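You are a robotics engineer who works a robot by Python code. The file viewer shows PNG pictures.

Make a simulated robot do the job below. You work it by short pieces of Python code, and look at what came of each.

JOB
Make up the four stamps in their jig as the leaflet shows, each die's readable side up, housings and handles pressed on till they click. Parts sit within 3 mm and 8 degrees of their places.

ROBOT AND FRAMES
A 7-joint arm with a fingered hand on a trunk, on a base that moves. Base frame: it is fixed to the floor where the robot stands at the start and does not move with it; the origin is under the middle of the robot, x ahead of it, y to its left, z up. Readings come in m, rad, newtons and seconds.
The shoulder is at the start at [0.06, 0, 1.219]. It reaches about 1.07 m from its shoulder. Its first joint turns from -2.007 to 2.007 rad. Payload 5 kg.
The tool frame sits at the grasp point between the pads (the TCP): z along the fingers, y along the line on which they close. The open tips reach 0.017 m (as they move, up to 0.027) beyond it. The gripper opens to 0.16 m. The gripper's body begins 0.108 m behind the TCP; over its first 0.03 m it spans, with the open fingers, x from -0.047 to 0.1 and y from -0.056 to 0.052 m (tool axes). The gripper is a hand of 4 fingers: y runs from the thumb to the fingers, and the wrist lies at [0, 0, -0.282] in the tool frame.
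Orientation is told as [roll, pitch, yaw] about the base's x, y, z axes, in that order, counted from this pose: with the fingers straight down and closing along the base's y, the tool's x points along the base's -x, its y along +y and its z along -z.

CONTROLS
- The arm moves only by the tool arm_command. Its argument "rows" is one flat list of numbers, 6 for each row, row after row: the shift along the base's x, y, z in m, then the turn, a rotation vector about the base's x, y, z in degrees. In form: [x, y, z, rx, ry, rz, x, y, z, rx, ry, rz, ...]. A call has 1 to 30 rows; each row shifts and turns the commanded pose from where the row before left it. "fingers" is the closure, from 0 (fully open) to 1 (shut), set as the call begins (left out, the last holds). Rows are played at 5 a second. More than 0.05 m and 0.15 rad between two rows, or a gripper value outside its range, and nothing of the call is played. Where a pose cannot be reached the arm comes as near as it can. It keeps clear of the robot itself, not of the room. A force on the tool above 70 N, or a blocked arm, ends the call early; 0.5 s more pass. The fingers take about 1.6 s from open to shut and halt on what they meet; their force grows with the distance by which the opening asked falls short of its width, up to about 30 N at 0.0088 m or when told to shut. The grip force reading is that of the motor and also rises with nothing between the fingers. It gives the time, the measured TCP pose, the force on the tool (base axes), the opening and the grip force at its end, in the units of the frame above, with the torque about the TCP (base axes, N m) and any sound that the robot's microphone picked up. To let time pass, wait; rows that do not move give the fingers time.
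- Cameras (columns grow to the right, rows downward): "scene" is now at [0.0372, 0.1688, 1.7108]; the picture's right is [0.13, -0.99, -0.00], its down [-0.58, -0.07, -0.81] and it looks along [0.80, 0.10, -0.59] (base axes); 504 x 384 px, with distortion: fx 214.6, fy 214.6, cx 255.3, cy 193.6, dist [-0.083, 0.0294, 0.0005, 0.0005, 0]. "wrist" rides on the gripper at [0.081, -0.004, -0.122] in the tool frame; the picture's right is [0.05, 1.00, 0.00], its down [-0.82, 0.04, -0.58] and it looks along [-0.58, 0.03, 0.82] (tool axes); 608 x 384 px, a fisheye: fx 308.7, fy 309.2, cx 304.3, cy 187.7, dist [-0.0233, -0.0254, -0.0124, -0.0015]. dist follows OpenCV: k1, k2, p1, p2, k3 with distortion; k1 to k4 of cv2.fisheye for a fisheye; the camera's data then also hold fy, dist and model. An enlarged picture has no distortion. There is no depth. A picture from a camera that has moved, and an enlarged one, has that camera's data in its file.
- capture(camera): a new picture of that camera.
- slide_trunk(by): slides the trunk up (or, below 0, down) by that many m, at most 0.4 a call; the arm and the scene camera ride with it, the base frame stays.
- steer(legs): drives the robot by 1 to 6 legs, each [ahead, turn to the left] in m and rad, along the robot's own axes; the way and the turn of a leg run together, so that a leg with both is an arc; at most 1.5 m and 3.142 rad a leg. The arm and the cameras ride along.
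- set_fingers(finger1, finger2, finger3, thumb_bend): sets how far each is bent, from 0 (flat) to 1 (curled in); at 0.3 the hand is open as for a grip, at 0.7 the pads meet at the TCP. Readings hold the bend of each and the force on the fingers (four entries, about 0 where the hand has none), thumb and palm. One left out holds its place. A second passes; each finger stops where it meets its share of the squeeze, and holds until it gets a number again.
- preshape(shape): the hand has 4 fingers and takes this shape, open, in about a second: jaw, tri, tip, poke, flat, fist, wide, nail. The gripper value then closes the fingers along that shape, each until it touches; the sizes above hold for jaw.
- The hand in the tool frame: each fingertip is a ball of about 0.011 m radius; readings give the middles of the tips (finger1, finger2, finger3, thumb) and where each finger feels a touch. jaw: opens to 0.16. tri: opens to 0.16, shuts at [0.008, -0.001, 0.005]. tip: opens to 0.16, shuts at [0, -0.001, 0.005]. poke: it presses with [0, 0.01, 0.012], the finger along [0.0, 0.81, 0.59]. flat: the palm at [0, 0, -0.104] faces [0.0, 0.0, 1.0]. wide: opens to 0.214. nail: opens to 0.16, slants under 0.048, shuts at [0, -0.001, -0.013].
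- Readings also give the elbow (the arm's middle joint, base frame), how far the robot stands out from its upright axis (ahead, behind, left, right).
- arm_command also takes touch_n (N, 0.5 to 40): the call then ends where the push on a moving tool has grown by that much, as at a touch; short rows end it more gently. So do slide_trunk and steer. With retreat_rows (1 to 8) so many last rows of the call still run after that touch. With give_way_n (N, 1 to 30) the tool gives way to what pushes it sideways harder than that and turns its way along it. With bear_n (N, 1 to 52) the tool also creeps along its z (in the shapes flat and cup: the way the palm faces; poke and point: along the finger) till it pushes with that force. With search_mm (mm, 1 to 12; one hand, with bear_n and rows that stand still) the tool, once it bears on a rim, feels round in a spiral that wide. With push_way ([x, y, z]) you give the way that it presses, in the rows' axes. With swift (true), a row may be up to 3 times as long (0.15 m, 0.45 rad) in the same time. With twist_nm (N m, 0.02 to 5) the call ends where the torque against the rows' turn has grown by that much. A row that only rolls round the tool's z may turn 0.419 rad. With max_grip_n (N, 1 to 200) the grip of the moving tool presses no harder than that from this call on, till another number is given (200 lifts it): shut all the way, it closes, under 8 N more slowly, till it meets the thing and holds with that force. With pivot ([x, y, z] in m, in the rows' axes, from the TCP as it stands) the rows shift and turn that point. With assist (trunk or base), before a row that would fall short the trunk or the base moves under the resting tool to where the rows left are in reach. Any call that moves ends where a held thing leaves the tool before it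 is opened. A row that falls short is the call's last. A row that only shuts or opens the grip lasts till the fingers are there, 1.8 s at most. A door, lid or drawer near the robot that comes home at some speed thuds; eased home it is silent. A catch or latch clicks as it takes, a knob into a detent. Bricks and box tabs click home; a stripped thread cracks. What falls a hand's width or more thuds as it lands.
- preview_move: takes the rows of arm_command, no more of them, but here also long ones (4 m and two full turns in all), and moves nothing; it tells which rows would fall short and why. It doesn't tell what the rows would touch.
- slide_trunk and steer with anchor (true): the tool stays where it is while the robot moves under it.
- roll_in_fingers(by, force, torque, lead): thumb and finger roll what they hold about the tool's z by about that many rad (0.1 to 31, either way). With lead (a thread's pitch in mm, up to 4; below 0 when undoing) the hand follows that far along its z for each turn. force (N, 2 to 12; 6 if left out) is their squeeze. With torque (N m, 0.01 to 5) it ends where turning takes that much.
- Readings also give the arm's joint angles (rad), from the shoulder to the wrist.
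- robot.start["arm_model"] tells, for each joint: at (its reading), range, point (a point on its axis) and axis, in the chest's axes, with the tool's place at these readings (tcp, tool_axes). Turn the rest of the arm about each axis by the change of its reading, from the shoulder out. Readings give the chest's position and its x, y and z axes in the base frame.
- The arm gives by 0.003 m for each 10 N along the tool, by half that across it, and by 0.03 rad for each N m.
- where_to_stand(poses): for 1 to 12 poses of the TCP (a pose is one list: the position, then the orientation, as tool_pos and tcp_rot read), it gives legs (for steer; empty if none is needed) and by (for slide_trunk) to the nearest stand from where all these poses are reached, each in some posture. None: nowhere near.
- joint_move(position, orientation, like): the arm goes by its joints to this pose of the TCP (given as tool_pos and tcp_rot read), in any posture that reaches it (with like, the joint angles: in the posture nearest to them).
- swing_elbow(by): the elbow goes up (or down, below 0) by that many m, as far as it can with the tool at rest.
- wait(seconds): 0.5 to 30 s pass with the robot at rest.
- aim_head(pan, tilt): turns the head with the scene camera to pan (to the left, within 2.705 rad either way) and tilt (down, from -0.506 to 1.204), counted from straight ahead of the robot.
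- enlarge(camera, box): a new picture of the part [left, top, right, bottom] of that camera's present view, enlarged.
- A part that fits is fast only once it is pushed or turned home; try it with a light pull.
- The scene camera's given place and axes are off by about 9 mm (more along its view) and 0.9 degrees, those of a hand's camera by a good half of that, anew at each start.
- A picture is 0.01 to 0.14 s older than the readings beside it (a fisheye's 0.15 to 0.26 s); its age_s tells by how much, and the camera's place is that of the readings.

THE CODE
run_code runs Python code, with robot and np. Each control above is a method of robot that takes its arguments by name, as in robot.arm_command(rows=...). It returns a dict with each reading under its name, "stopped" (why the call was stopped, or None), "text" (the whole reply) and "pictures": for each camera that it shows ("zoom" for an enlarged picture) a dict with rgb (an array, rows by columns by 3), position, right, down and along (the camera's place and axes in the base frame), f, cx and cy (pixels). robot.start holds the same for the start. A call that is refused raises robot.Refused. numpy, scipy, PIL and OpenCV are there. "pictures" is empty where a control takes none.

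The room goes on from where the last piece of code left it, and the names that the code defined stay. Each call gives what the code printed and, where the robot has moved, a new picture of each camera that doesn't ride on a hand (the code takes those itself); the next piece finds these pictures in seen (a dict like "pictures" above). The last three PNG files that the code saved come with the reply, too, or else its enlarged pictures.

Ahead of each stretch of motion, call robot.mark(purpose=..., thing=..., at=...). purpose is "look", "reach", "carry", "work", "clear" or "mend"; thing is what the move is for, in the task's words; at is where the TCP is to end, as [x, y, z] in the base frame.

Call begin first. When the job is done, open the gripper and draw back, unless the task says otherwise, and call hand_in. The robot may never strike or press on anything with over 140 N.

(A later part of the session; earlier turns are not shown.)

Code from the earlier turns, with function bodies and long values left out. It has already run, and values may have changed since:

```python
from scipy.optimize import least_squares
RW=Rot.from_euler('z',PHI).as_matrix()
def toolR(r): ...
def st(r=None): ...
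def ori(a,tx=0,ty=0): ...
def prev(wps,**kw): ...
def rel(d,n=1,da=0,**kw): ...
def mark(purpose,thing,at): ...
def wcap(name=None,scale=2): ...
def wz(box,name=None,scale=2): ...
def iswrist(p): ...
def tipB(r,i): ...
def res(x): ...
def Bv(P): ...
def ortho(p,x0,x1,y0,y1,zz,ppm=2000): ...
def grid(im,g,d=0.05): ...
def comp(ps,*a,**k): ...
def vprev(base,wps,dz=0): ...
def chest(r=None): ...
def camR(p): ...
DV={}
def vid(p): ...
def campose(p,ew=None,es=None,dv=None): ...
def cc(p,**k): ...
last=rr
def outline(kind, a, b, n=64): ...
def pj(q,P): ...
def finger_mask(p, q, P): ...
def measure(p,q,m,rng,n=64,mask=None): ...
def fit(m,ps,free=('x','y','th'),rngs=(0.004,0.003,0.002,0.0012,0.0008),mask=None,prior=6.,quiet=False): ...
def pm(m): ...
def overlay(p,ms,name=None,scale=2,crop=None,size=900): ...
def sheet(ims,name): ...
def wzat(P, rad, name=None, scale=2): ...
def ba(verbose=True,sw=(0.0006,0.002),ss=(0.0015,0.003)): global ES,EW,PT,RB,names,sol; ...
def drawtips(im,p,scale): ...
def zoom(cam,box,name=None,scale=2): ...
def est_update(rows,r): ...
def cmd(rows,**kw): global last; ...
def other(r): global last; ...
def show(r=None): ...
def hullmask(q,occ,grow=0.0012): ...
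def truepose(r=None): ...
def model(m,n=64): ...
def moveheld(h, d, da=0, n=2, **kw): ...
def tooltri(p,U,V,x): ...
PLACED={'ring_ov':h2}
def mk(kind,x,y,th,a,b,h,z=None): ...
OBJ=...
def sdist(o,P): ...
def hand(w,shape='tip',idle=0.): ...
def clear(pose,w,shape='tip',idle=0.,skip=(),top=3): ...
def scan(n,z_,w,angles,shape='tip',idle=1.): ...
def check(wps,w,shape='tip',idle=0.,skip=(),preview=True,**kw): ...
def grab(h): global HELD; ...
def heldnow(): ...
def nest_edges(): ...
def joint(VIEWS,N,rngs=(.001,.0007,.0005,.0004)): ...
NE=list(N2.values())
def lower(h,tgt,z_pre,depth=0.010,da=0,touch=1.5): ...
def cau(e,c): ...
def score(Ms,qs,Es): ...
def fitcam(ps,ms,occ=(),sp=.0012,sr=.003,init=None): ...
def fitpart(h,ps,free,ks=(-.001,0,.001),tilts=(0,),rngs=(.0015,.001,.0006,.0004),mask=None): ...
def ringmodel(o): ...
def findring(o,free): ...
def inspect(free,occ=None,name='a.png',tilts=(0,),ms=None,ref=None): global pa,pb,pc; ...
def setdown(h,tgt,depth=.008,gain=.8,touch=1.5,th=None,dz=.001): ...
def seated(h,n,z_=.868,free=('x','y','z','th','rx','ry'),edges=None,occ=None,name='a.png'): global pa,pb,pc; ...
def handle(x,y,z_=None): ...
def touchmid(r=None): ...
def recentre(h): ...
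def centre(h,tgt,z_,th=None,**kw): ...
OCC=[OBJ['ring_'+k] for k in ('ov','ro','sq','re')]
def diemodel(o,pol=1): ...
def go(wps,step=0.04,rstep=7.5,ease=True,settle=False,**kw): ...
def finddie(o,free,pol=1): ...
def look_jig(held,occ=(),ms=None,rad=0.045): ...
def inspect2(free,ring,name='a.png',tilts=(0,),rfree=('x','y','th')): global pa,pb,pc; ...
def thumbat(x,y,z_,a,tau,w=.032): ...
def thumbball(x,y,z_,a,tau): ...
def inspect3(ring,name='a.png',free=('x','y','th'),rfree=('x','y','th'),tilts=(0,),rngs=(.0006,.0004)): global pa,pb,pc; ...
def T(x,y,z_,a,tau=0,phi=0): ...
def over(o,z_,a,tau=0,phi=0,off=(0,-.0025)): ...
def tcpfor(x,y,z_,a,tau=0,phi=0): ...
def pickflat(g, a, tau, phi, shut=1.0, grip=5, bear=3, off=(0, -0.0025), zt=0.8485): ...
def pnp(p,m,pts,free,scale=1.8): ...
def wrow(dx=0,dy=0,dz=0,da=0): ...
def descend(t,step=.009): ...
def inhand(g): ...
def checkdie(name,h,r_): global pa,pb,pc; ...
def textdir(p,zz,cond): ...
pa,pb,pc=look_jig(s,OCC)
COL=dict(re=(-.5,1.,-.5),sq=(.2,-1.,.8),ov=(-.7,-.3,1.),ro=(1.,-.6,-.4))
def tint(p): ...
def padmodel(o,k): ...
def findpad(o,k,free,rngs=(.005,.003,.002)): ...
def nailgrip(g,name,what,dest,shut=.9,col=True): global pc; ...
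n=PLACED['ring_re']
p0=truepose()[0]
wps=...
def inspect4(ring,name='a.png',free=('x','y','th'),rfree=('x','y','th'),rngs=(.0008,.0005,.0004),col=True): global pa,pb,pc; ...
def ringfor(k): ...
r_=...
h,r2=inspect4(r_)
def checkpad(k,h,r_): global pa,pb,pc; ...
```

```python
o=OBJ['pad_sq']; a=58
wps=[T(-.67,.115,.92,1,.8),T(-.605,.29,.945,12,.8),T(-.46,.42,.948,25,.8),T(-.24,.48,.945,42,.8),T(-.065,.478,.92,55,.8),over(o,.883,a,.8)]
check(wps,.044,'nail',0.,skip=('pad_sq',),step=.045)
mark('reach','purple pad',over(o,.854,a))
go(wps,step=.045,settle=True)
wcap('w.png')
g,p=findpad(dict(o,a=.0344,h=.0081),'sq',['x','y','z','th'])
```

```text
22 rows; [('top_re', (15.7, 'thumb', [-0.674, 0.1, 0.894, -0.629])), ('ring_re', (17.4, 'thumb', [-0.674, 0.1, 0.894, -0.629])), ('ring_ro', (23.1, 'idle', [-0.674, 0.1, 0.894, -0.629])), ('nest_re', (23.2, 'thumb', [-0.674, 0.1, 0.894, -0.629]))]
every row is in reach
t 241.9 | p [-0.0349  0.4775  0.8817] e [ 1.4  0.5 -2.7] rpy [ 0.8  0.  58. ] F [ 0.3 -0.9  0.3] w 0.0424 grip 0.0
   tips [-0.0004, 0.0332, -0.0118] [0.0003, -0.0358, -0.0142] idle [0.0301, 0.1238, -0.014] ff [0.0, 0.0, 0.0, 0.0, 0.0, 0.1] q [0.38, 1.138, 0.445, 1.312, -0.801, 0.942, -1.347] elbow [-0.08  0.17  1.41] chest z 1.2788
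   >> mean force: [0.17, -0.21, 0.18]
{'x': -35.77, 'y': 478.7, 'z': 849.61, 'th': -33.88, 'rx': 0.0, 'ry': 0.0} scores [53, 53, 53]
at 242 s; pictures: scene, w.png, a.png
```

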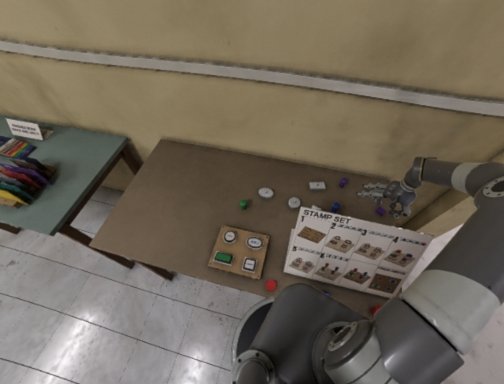

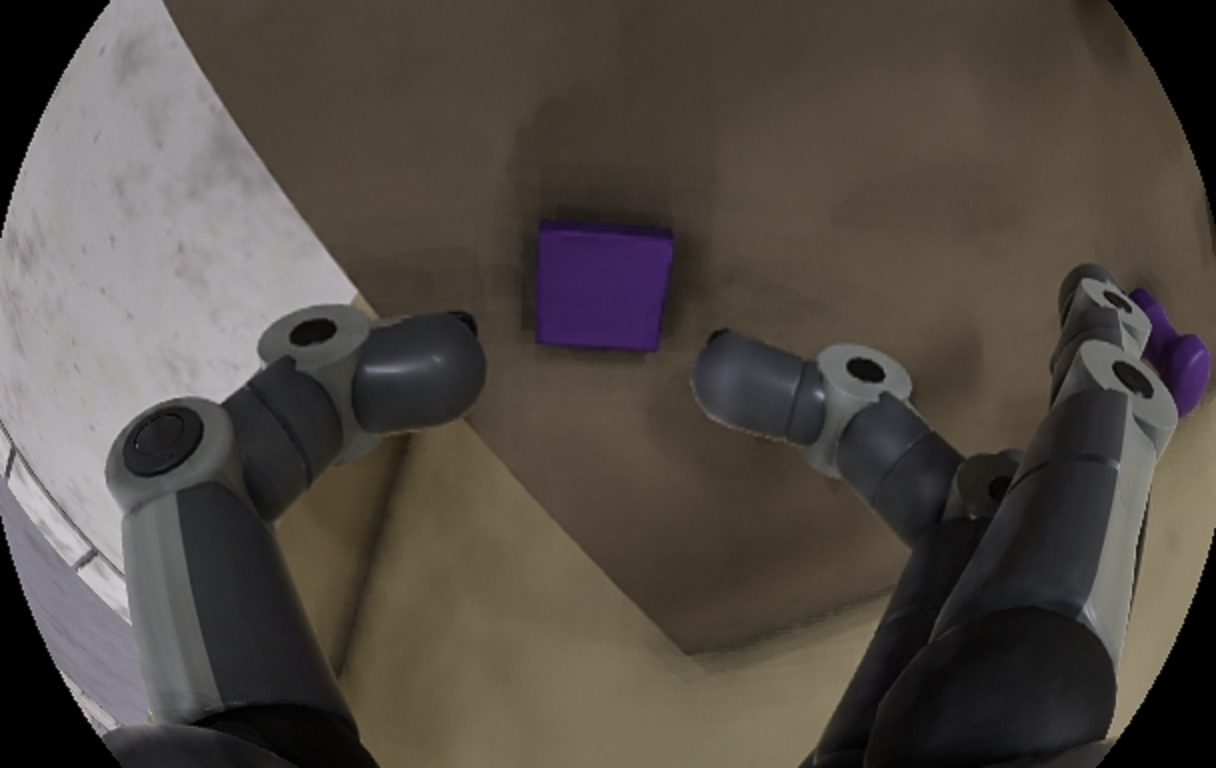

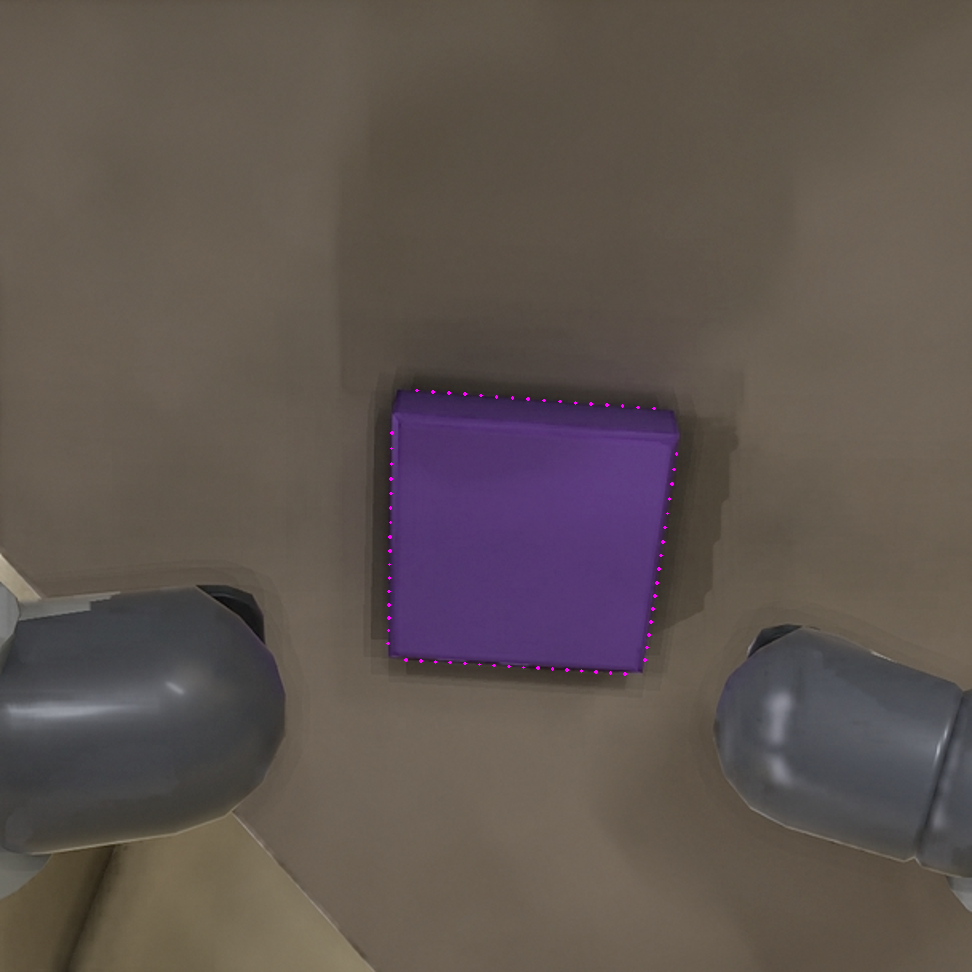

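```python
t=over(g,.8530,g['th']+90,.8,0,off=(0,-.0015))
descend(t)
g2,p=findpad(dict(g),'sq',['x','y','z','th'],rngs=(.002,)); o_=inhand(g2)
n=PLACED['ring_sq']
if abs(o_[2]+3.3)<1.0 and abs(o_[0])<2.5:
    h=nailgrip(g2,'pad_sq','purple pad',(n['x'],n['y'],.882),shut=.92)
```

```text
t 243.4 | p [-0.0372  0.4799  0.8534] e [-0.6  1.1  1.1] rpy [ 0.8  0.  56.1] F [-0.6  0.1 -0.1] w 0.0424 grip 0.1
   tips [-0.0004, 0.0332, -0.0118] [0.0003, -0.0358, -0.0142] idle [0.0301, 0.1238, -0.014] ff [0.1, 0.1, 0.0, 0.1, 0.0, 0.0] q [0.36, 1.194, 0.428, 1.276, -0.798, 0.916, -1.309] elbow [-0.07  0.18  1.39] chest z 1.2788
   >> mean force: [0.47, 0.36, 0.17]
{'x': -35.91, 'y': 478.57, 'z': 849.49, 'th': -34.09, 'rx': 0.0, 'ry': 0.0} scores [55, 55, 55]
part in hand [-0.3655 -1.8702 -3.8667] turn -90.19833785261986
t 244.5 | p [-0.0374  0.4801  0.8536] e [-0.6  0.8  0.8] rpy [ 0.8  0.  56.1] F [ 0.4 -1.2  0. ] w 0.0257 grip 5.0
   tips [0.0001, 0.023, -0.0125] [-0.0006, -0.0264, -0.0136] idle [0.0298, 0.1155, -0.0072] ff [0.0, 3.7, 0.0, 0.0, 3.9, 0.0] q [0.36, 1.194, 0.428, 1.276, -0.798, 0.916, -1.307] elbow [-0.07  0.18  1.39] chest z 1.2788
   >> mean force: [0.13, 0.03, 0.42]
   >> touch: [-, [-0.0006, 0.0158, -0.0025], -, [0.0001, -0.018, -0.0032]]
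t 245.5 | p [-0.0375  0.4802  0.8538] e [-0.6  0.8  0.8] rpy [ 0.8  0.  56.1] F [-0.1  0.8  0.2] w 0.1333 grip 4.9
   tips [0.0001, 0.023, -0.0125] [-0.0006, -0.0264, -0.0136] idle [0.0302, 0.1197, -0.0094] ff [0.1, 4.6, 0.1, 0.0, 4.0, 0.0] q [0.36, 1.192, 0.428, 1.276, -0.798, 0.916, -1.307] elbow [-0.07  0.18  1.39] chest z 1.2788
   >> mean force: [0.39, -0.13, 1.3]
   >> touch: [-, [0.0003, 0.0164, -0.0033], -, [-0.0002, -0.0181, -0.0031]]
in hand [-0.4922 -2.3025 -4.2479] [  0.0028  -0.7846 -90.2035]
t 246.8 | p [-0.0373  0.4802  0.8776] e [ 1.  -0.1 -0.9] rpy [ 0.8  0.  56.1] F [-0.5  0.5 -0.2] w 0.1334 grip 3.6
   tips [0.0001, 0.023, -0.0125] [-0.0006, -0.0264, -0.0136] idle [0.0302, 0.1197, -0.0094] ff [0.0, 4.0, 0.1, 0.0, 3.8, 0.0] q [0.368, 1.147, 0.435, 1.304, -0.791, 0.939, -1.318] elbow [-0.08  0.17  1.41] chest z 1.2788
   >> touch: [-, [0.0002, 0.0152, -0.0028], -, [-0.0005, -0.018, -0.0024]]
{'x': -35.71, 'y': 478.87, 'z': 872.59, 'th': -34.18, 'rx': 0.0, 'ry': 0.0} scores [38, 38, 38]
part in hand [-0.2231 -2.1517 -4.9838] turn -90.29956610507688
at 247 s; pictures: scene, a.png
```

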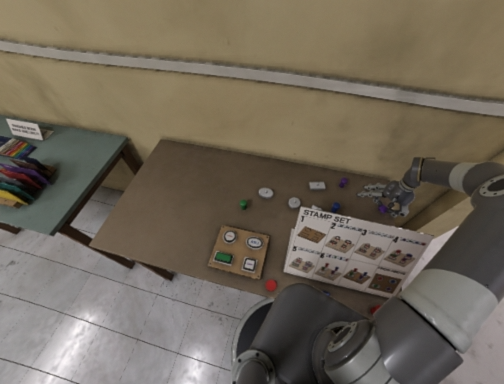

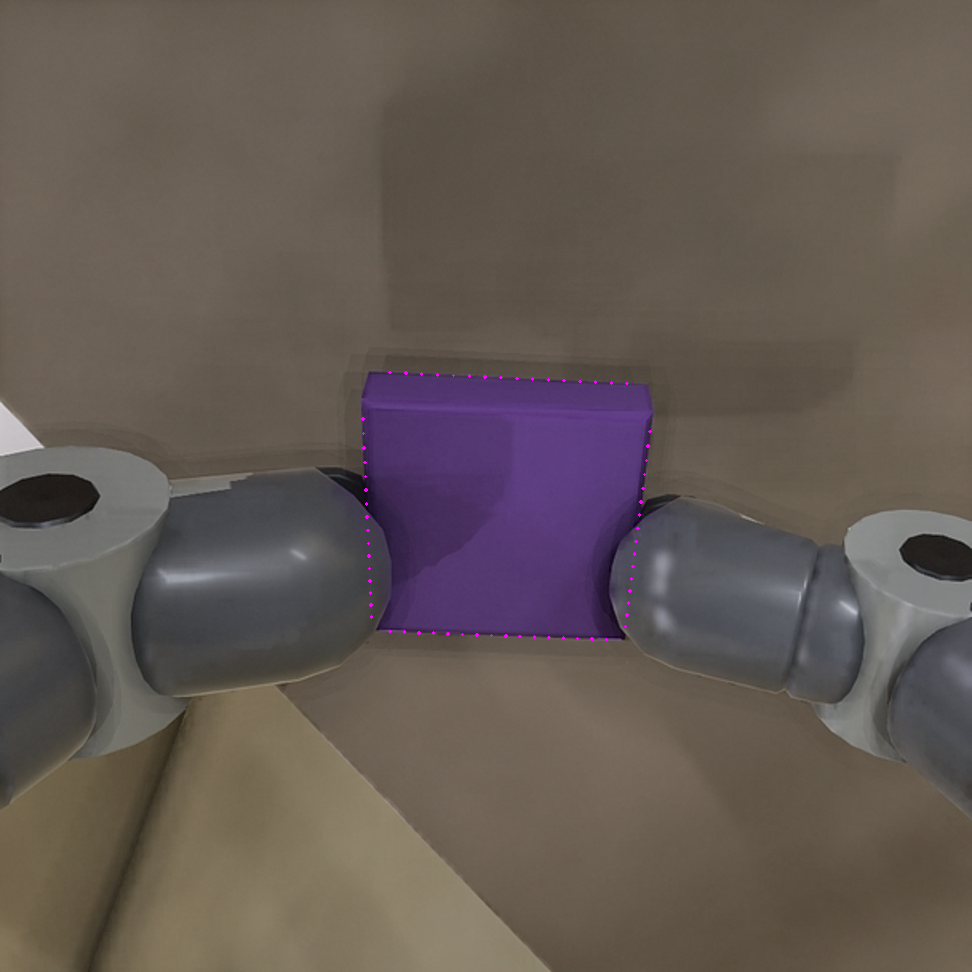

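```python
h=fitpart(dict(h,z=h['z']+.0008),[pc],['x','y','th'],ks=(0,),rngs=(.001,.0006,.0004)); grab(h); p0=truepose()[0]
wps=[T(p0[0]-.02,p0[1]-.002,.915,57,.8),T(-.22,.475,.945,63,.8),T(-.45,.425,.945,72,.8),T(-.575,.30,.94,82,.8),T(-.572,.14,.915,89,.8),tcpfor(n['x'],n['y']+.0004,.888,89.9,.8)]
check(wps,.026,'nail',.4,step=.04,rstep=7)
go(wps,step=.04,rstep=7,settle=True)
if last['finger forces'][1]>.5: h,r_=inspect4(ringfor('sq'))
```

```text
{'x': -35.95, 'y': 478.53, 'z': 873.39, 'th': -34.27, 'rx': 0.0, 'ry': 0.0} scores [33]
in hand [-0.6369 -2.1242 -4.1841] [  0.0054  -0.7846 -90.3928]
24 rows; [('top_re', (10.5, 'idle', [-0.571, 0.105, 0.897, 89.77])), ('ring_sq', (11.0, 'finger', [-0.571, 0.097, 0.892, 89.9])), ('ring_re', (12.7, 'idle', [-0.571, 0.099, 0.893, 89.868])), ('nest_re', (18.0, 'idle', [-0.571, 0.097, 0.892, 89.9]))]
every row is in reach
t 252.2 | p [-0.5702  0.0974  0.8925] e [1.2 0.  0.8] rpy [ 0.8 -0.  89.9] F [-0.8 -0.3  0.3] w 0.1334 grip 2.8
   tips [0.0001, 0.023, -0.0125] [-0.0006, -0.0264, -0.0136] idle [0.0302, 0.1197, -0.0094] ff [0.1, 3.7, 0.0, 0.0, 3.6, 0.1] q [-0.922, 0.682, 0.272, 2.372, -1.096, 0.215, 0.237] elbow [-0.46  0.09  1.55] chest z 1.2793
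   >> mean force: [-0.16, 0.0, -0.08]
   >> touch: [-, [0.0001, 0.0169, -0.0021], -, [0.0001, -0.0185, -0.0021]]
cam dv mm [-0.41 -0.97 -0.89] mrad [-0.3 -0.1  0.6] scores [174, 174, 174]
held {'x': -568.59, 'y': 95.82, 'z': 887.43} -0.42
{'x': -568.88, 'y': 96.01, 'z': 887.43, 'th': -0.38, 'rx': -0.01, 'ry': 0.03} scores [24]
{'x': -568.77, 'y': 96.18, 'z': 868.0, 'th': 0.09, 'rx': 0.0, 'ry': 0.0} scores [14]
at 252 s; pictures: scene, a.png
```

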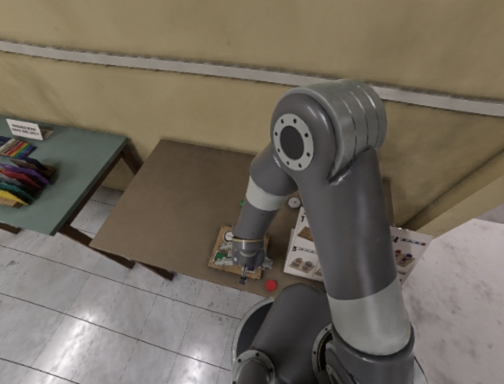

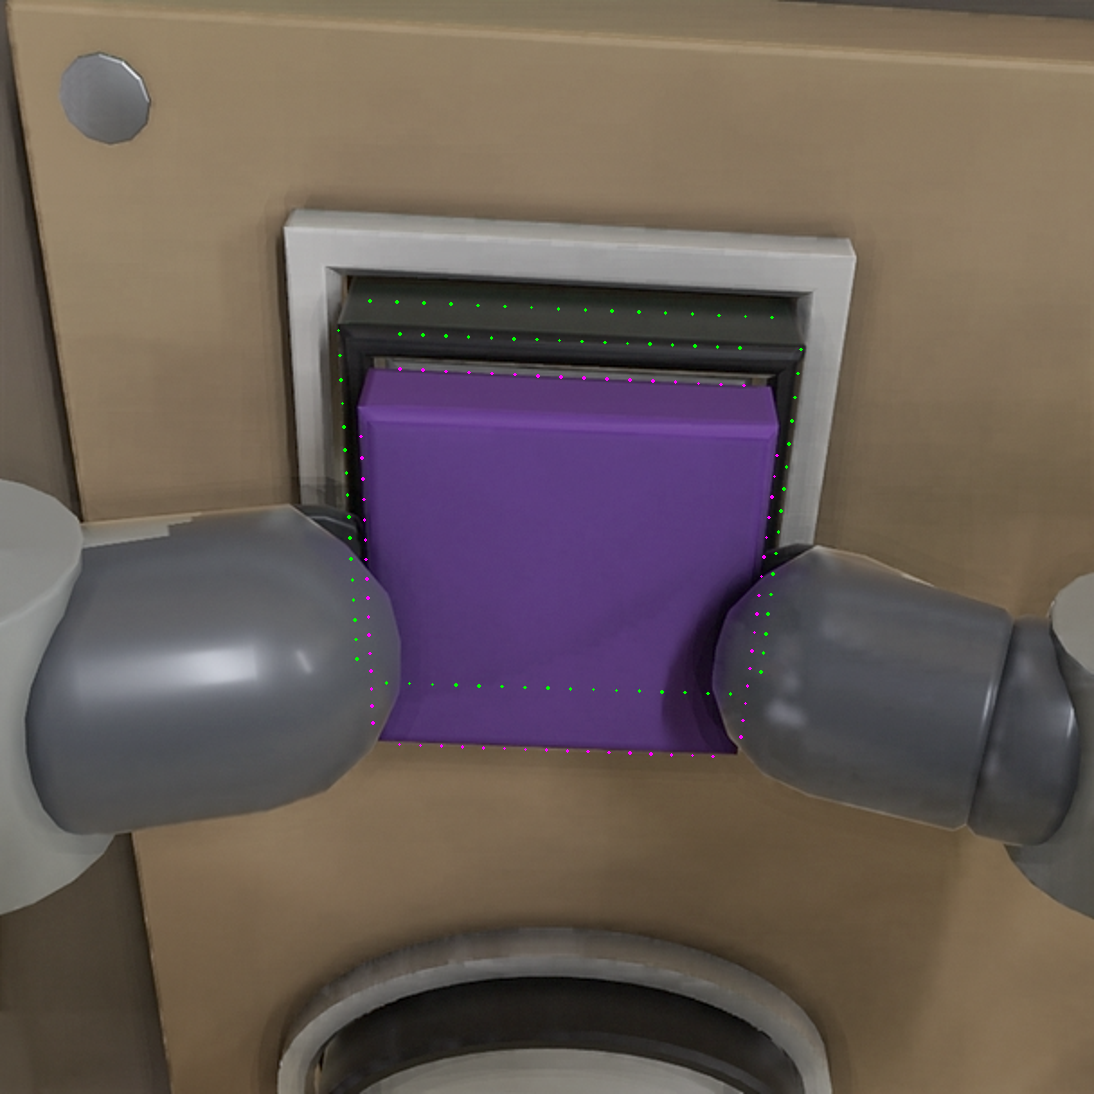

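```python
mk_=hullmask(cc(pc),[h],.0008)
r_=fitpart(dict(r_,y=.098),[pc],['x','y','th'],mask=mk_,ks=(-.001,0,.001),rngs=(.001,.0007,.0004))
im=overlay(pc,[h,r_]+list(NE),'a.png',scale=1.8)
print({k:v for k,v in r_.items() if k!='edges'})
```

```text
{'x': -568.73, 'y': 98.48, 'z': 868.0, 'th': -0.41, 'rx': 0.0, 'ry': 0.0} scores [36, 36, 14]
{'kind': 'r', 'x': -0.5687266641140214, 'y': 0.09847800410450817, 'z': 0.868, 'h': 0.0135, 'th': -0.41241821098438486, 'a': 0.04136344030334084, 'b': 0, 'wall': 0.003, 'n': 51, 'med': 0.195483558609053, 'w1': 0.003, 'h1': 0.0125, 'w2': 0.0066, 'h2': 0.0, 'w3': 0.0, 'h3': 0.011, 'hs': 0.0125, 'rx': np.float64(0.0), 'ry': np.float64(0.0)}
at 252 s; pictures: a.png
```

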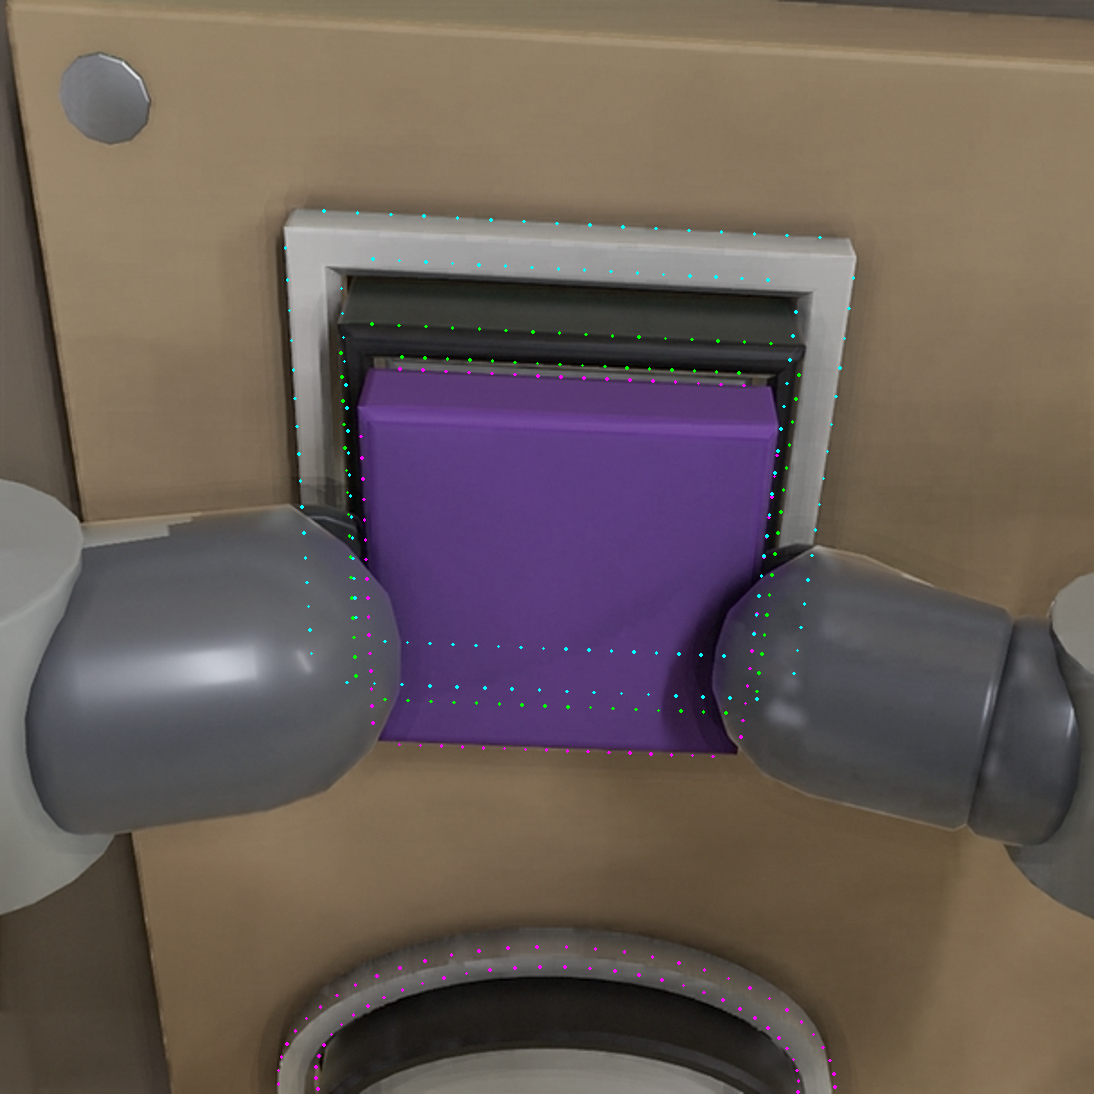

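```python
print([(m['kind'],m['edges'],{k:round(v,4) for k,v in m.items() if isinstance(v,float)}) for m in NE][:1])
def fitcam2(ps,ms,occ=(),sp=.0012,sr=.002,inits=None,verbose=True):
    v=vid(ps[0]); sc=np.r_[[sp]*3,[sr]*3]; E=[model(m) for m in ms]; tx=toolR(ps[0]['r'])[:,0]; d_=np.r_[0,0,-.0013,0,0,0]
    def run(dv,rngs):
        for rng in rngs:
            Ms=[]
            for p in ps:
                q=cc(p,dv=dv); mk_=hullmask(q,occ); Ms.append([measure(p,q,m,rng,mask=mk_) for m in ms])
            def f(x):
                out=[]
                for p,Mp in zip(ps,Ms):
                    q=cc(p,dv=x*sc); ii_=[(e[k][0][ii],tg,nn,w) for e,M in zip(E,Mp) for k,ii,tg,nn,w in M if len(ii)]
                    if ii_:
                        P,tg,nn,w=[np.concatenate(c) for c in zip(*ii_)]; out.append(cau(((pj(q,P)-tg)*nn).sum(1),max(.7,rng*700))*w*0.5)
                return np.concatenate(out+[x-d_/sc])
            s=least_squares(f,dv/sc,max_nfev=8); dv=s.x*sc
        return dv,score(Ms,[cc(p,dv=dv) for p in ps],E)-2*((s.x-d_/sc)**2).sum()
    d0=run(d_.copy(),(.004,.003,.002))[0]
    C=[run(d0+np.r_[tx*k,0,0,0]+np.r_[0,0,z_,0,0,0],(.001,.0007,.0005)) for k in (-.002,-.001,0,.001,.002) for z_ in (-.0012,0,.0012)]
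    if verbose:
        for dv,s in sorted(C,key=lambda c:-c[1])[:15:2]: print(np.round(dv[:3]@RW*1e3,2),np.round(dv[3:]@RW*1e3,1),round(s))
    dv,sc_=max(C,key=lambda c:c[1]); DV[v]=dv; return dv
fitcam2([pa,pb,pc],NE,[heldnow()]+list(OCC))
overlay(pb,list(NE),'b.png',scale=2); overlay(pc,list(NE),'a.png',scale=1.8)
```

```text
[('r', [((0, 'h', 1), 'all', 1), (('wall', 'ch', -1), 'all', 1)], {'x': np.float64(-0.5684), 'y': np.float64(0.0966), 'z': 0.868, 'h': 0.0049, 'th': np.float64(-0.4918), 'a': np.float64(0.0522), 'wall': np.float64(0.0047), 'med': 0.303, 'ch': np.float64(0.0037)})]
[-0.41 -0.94 -0.96] [-0.1 -0.   0.4] 178
[-0.41 -0.94 -0.99] [-0.2 -0.   0.4] 175
[-0.41 -0.94 -0.98] [-0.2 -0.   0.4] 175
[-0.41 -0.94 -0.99] [-0.2 -0.   0.4] 175
[-0.41 -0.94 -0.98] [-0.2 -0.   0.4] 175
[-0.41 -0.94 -0.99] [-0.2 -0.   0.4] 174
[-0.46 -2.33 -1.07] [0.2 0.1 0.7] 158
[-0.46 -2.34 -1.07] [0.2 0.1 0.7] 158
at 252 s; pictures: b.png, a.png
```

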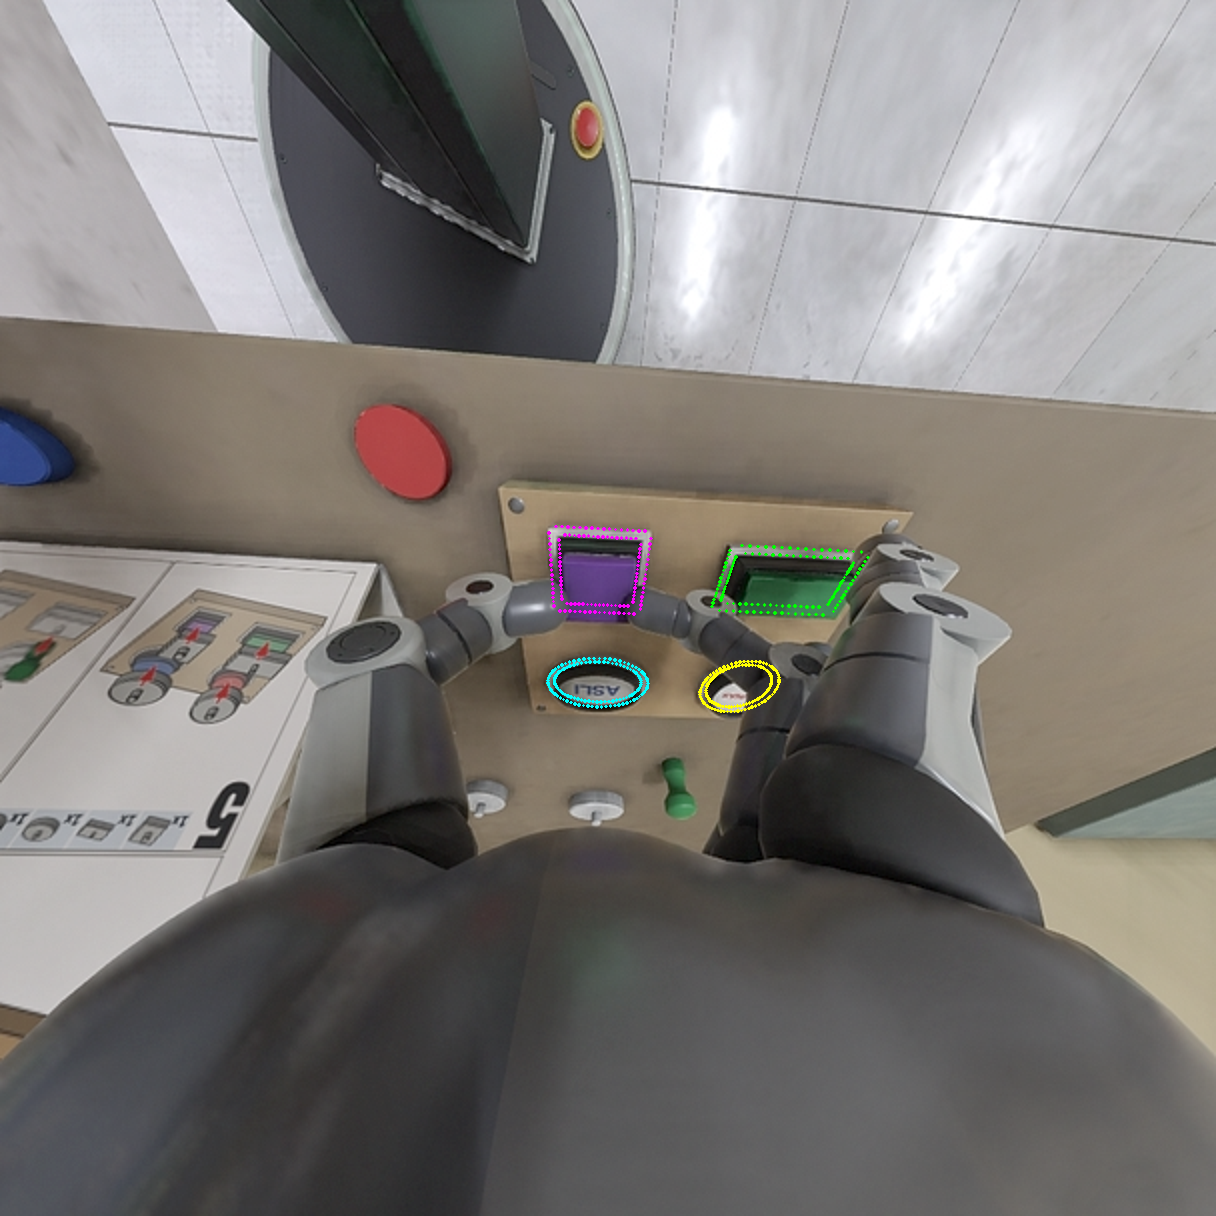

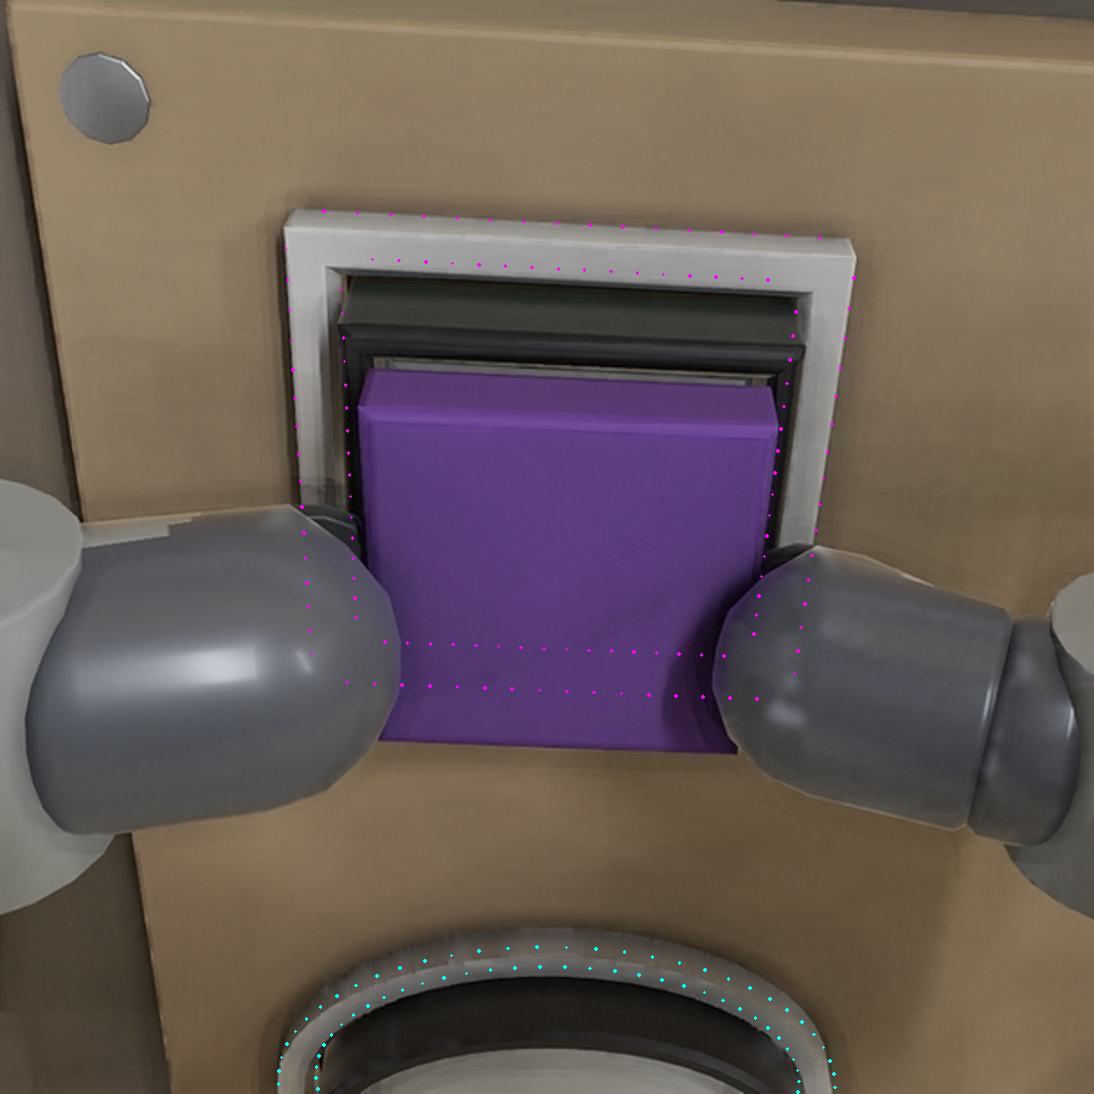

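```python
NE_old=NE
NE=[dict(m,edges=[((0,'h',1),'back',1),((0,0.,1),'front',1),((0,'h',1),'front',1),(('wall','ch',-1),'all',1)]) for m in NE_old]
fitcam2([pa,pb,pc],NE,[heldnow()]+list(OCC))
def fitcam(ps,ms,occ=(),**kw):
    dv=fitcam2(ps,ms,occ,verbose=False); print('cam dv mm',np.round(dv[:3]@RW*1e3,2),'mrad',np.round(dv[3:]@RW*1e3,1)); return dv
h=fitpart(heldnow(),[tint(pc)],['x','y','th'],ks=(0,),rngs=(.0008,.0005,.0004))
r_=fitpart(dict(r_,y=.097),[pc],['x','y','th'],mask=hullmask(cc(pc),[h],.0008),ks=(-.001,0,.001),rngs=(.001,.0007,.0004))
overlay(pc,[h,r_]+list(NE),'b.png',scale=1.5)
if abs(r_['y']-h['y']-.0024)<.0008:
    setdown(h,(r_['x'],r_['y']),depth=.013,gain=.85,touch=1.5,dz=.0013)
    h,r2=inspect4(r_)
```

```text
[-0.47 -2.5  -1.07] [-0.2 -0.1  1.2] 244
[-0.47 -2.5  -1.07] [-0.2 -0.1  1.1] 244
[-0.47 -2.5  -1.07] [-0.2 -0.1  1.1] 244
[-0.42 -0.94 -0.99] [-0.4 -0.   0.5] 192
[-0.42 -0.94 -1.  ] [-0.4 -0.   0.5] 191
[-0.42 -0.94 -0.99] [-0.4 -0.   0.5] 191
[-0.44 -4.12 -1.06] [-0.1  0.1 -0.3] 153
[-0.44 -4.13 -1.06] [-0.1  0.1 -0.2] 153
{'x': -568.94, 'y': 94.48, 'z': 887.25, 'th': -0.38, 'rx': -0.0, 'ry': 0.03} scores [24]
{'x': -568.83, 'y': 96.87, 'z': 868.0, 'th': -0.4, 'rx': 0.0, 'ry': 0.0} scores [14, 35, 35]
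in hand [-0.4409 -1.8434 -4.1881] [  0.0052  -0.7846 -90.3827]
t 254.4 | p [-0.5707  0.0991  0.8845] e [-1.8 -0.4  5.9] rpy [ 0.8 -0.  89.9] F [-0.1 -0.  -1.3] w 0.1336 grip 4.1
   tips [0.0, 0.0222, -0.012] [-0.0006, -0.0264, -0.0136] idle [0.0302, 0.1197, -0.0094] ff [0.0, 4.0, 0.0, 0.0, 3.8, 0.0] q [-0.948, 0.703, 0.243, 2.36, -1.107, 0.194, 0.26] elbow [-0.47  0.09  1.55] chest z 1.2793
   >> touch: [-, [0.0, 0.0162, -0.0018], -, [0.0003, -0.0185, -0.0015]]
   >> stopped in row 9: the force on the tool changed by as much as was asked; the commanded pose now lies on the row's line, as far along as the tool got
cam dv mm [-0.91 -1.31 -0.55] mrad [-0.3 -0.   0.6]
held {'x': -569.82, 'y': 97.38, 'z': 879.72} -0.4
{'x': -569.66, 'y': 97.4, 'z': 879.72, 'th': -0.44, 'rx': 0.0, 'ry': 0.06} scores [25]
{'x': -568.79, 'y': 96.87, 'z': 868.0, 'th': -0.48, 'rx': 0.0, 'ry': 0.0} scores [19]
at 254 s; pictures: scene, b.png, a.png
```

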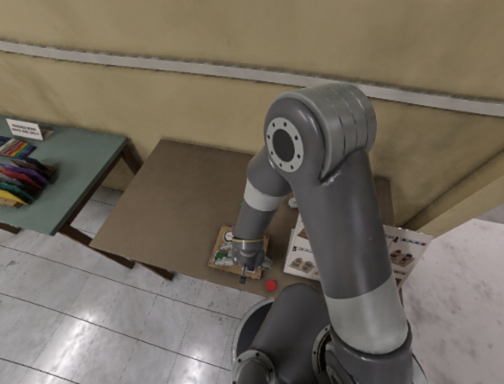

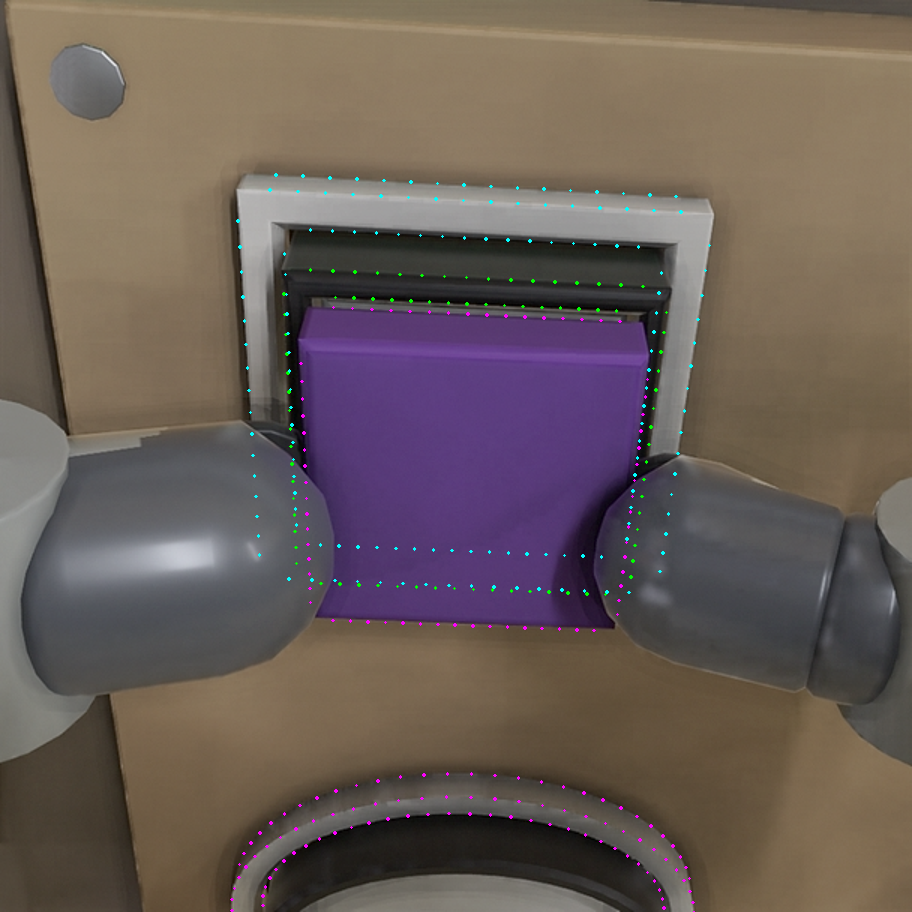

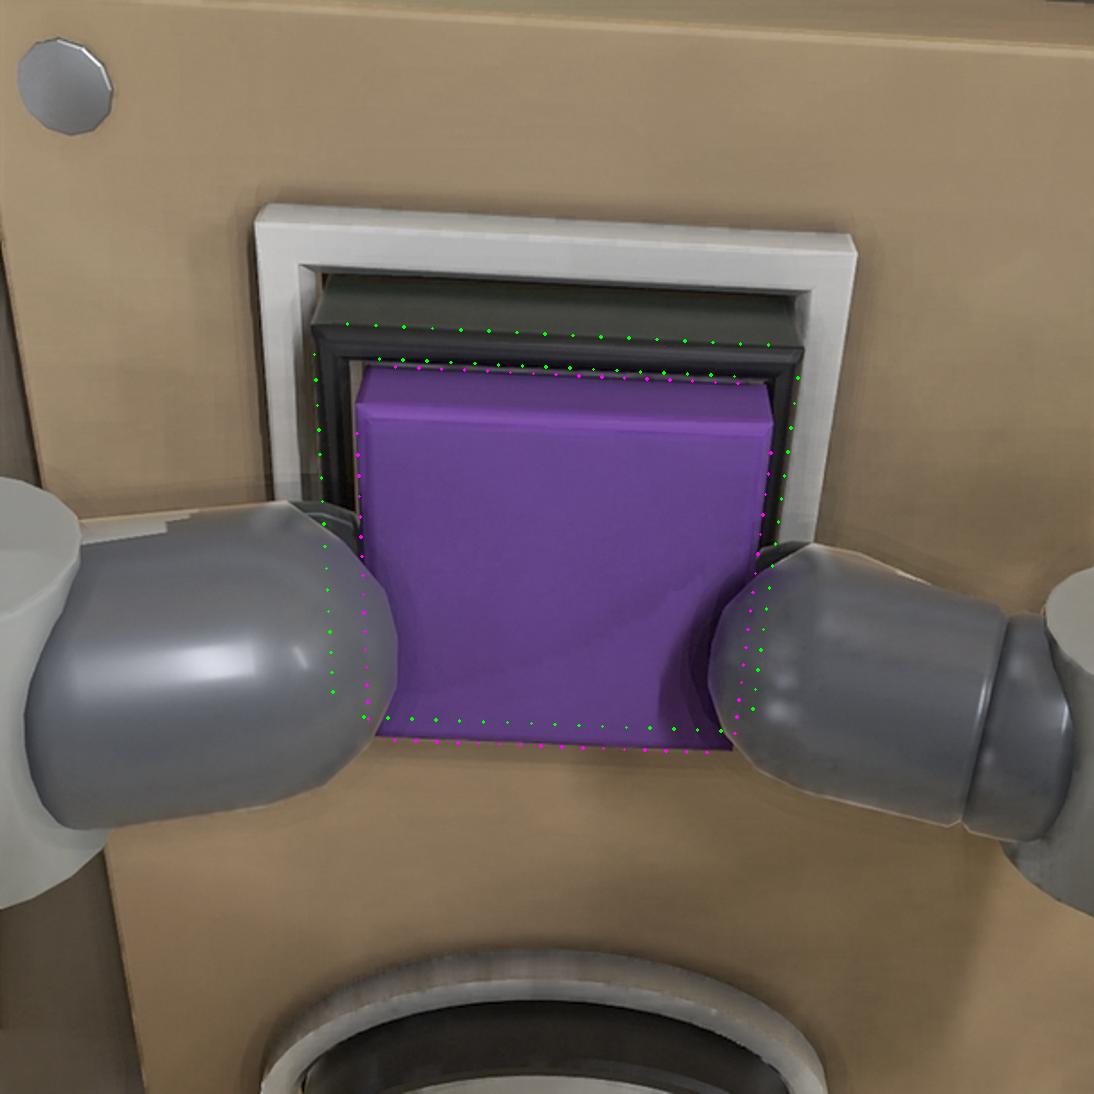

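```python
grab(h)
cmd([wrow(.0009,-.0004,-.0002)]+[wrow(dz=-.0008)]*4,touch_n=2)
h,r2=inspect4(r2)
```

```text
in hand [-0.4184 -2.0043 -4.1858] [  0.0057  -0.7846 -90.4182]
t 255.7 | p [-0.5697  0.0981  0.8838] e [ 0.1 -1.4  2.9] rpy [ 0.9 -0.  90. ] F [ 0.2  0.  -0.1] w 0.1336 grip 4.4
   tips [0.0, 0.0222, -0.012] [-0.0006, -0.0264, -0.0136] idle [0.0302, 0.1197, -0.0094] ff [0.0, 4.0, 0.0, 0.1, 4.0, 0.1] q [-0.96, 0.705, 0.23, 2.361, -1.11, 0.182, 0.272] elbow [-0.47  0.09  1.55] chest z 1.2793
   >> touch: [-, [-0.0005, 0.0162, -0.0027], -, [-0.0005, -0.0179, -0.0018]]
   >> stopped in row 4: the force on the tool changed by as much as was asked; the commanded pose now lies on the row's line, as far along as the tool got
cam dv mm [-1.02 -1.29 -1.49] mrad [-0.7 -0.   0.4]
held {'x': -568.81, 'y': 96.36, 'z': 878.08} -0.44
{'x': -568.73, 'y': 96.28, 'z': 878.08, 'th': 0.0, 'rx': -0.01, 'ry': 0.07} scores [21]
{'x': -568.7, 'y': 97.33, 'z': 868.0, 'th': -0.74, 'rx': 0.0, 'ry': 0.0} scores [13]
at 256 s; pictures: scene, a.png
```

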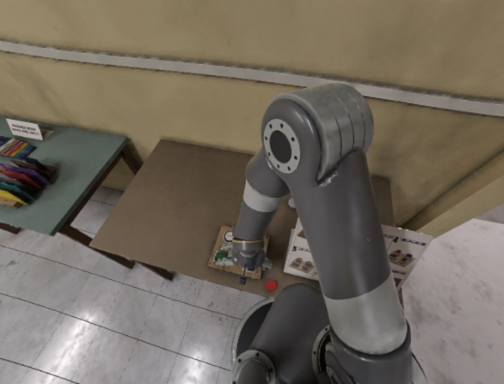

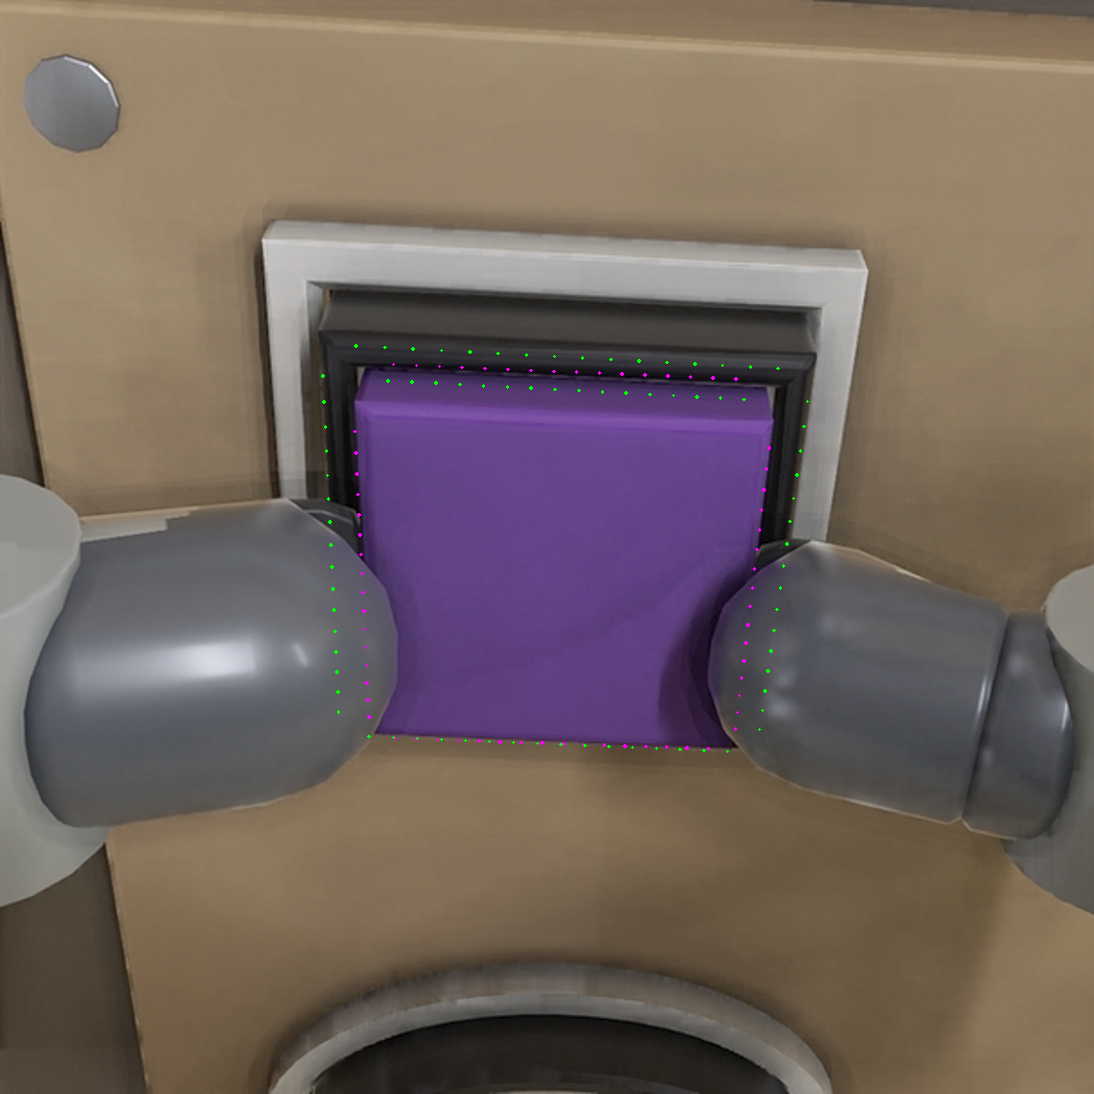

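```python
mark('clear','purple pad',(h['x'],h['y'],.897))
cmd([wrow(dz=.0003),wrow(dz=.0002),wrow(dz=.0002),wrow(dz=.0003),wrow(dz=.004),wrow(dz=.008),wrow(dz=.002)],fingers=.70)
g=checkpad('sq',h,dict(r2,y=.096))
print(chest())
cp,ch=chest()
for d in (0,.08,.12,.16,.2,.25):
    b=(cp[0]-d*np.cos(np.radians(ch)),cp[1]-d*np.sin(np.radians(ch)),ch)
    print(d,'red ',vprev(b,[(-.50,.05,.93,120),(-.4725,.043,.854,125),(-.4725,.043,.92,125),(-.6776,.19,.92,100),(-.6776,.19,.883,100)])[:260])
    print(d,'blue',vprev(b,[(-.45,.03,.95,130),(-.277,.049,.92,185),(-.277,.049,.854,185)])[:260])
    print(d,'blue95',vprev(b,[(-.45,.03,.95,95),(-.277,.049,.92,95),(-.277,.049,.854,95)])[:260])
```

```text
t 258.4 | p [-0.57    0.0978  0.8983] e [-0.7 -0.6 -1. ] rpy [ 0.9 -0.  90. ] F [ 0.  -0.4 -0.7] w 0.0482 grip 0.0
   tips [0.0001, 0.0337, -0.0124] [-0.0003, -0.037, -0.014] idle [0.0311, 0.1238, -0.0148] ff [0.0, 0.1, 0.0, 0.1, 0.0, 0.0] q [-0.894, 0.67, 0.302, 2.374, -1.08, 0.239, 0.204] elbow [-0.46  0.09  1.56] chest z 1.2793
cam dv mm [-0.28 -1.   -1.6 ] mrad [-0.3  0.1  0.3]
{'x': -568.88, 'y': 95.68, 'z': 878.0, 'th': -0.27, 'rx': 0.0, 'ry': 0.0} scores [42]
{'x': -568.89, 'y': 95.97, 'z': 868.0, 'th': -0.5, 'rx': 0.0, 'ry': 0.0} scores [33]
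(array([-0.3121, -0.1824,  1.2793]), np.float64(72.492882095065))
0 red  would fall short: row 1, 2, 3 (row 1: joint 4 at its end (1 is at the shoulder); short by 0.022 m and 0.122 rad; another posture of the arm reaches the last pose; with assist the robot looks for a place from which the rows are in reach)
0 blue would fall short: row 1, 2, 3 (row 1: joint 4 at its end (1 is at the shoulder); short by 0.077 m and 0.367 rad; the last pose is in reach with the trunk moved by 0.1 m; with assist the robot looks for a place from which the rows are in reach)
0 blue95 would fall short: row 1, 2, 3 (row 1: joint 4 at its end (1 is at the shoulder); short by 0.079 m and 0.052 rad; the last pose is in reach with the trunk moved by 0.1 m; with assist the robot looks for a place from which the rows are in reach)
0.08 red  every row is in reach
0.08 blue would fall short: row 1, 2, 3 (row 1: joint 4 at its end (1 is at the shoulder); short by 0.051 m and 0.227 rad; the last pose is in reach with the trunk moved by 0.05 m; with assist the robot looks for a place from which the rows are in reach)
0.08 blue95 would fall short: row 1, 2, 3 (row 1: joint 4 at its end (1 is at the shoulder); short by 0.049 m and 0.035 rad; the last pose is in reach with the trunk moved by 0.05 m; with assist the robot looks for a place from which the rows are in reach)
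0.12 red  every row is in reach
0.12 blue would fall short: row 2 (row 2: joint 4 at its end (1 is at the shoulder); short by 0.16 m and 0.873 rad; another posture of the arm reaches the last pose; with assist the robot looks for a place from which the rows are in reach)
0.12 blue95 would fall short: row 2 (row 2: joint 4 at its end (1 is at the shoulder); short by 0.166 m and 0.0 rad; another posture of the arm reaches the last pose; with assist the robot looks for a place from which the rows are in reach)
0.16 red  every row is in reach
0.16 blue every row is in reach
0.16 blue95 every row is in reach
0.2 red  every row is in reach
0.2 blue every row is in reach
0.2 blue95 every row is in reach
0.25 red  every row is in reach
0.25 blue every row is in reach
0.25 blue95 every row is in reach
at 258 s; pictures: scene, a.png
```

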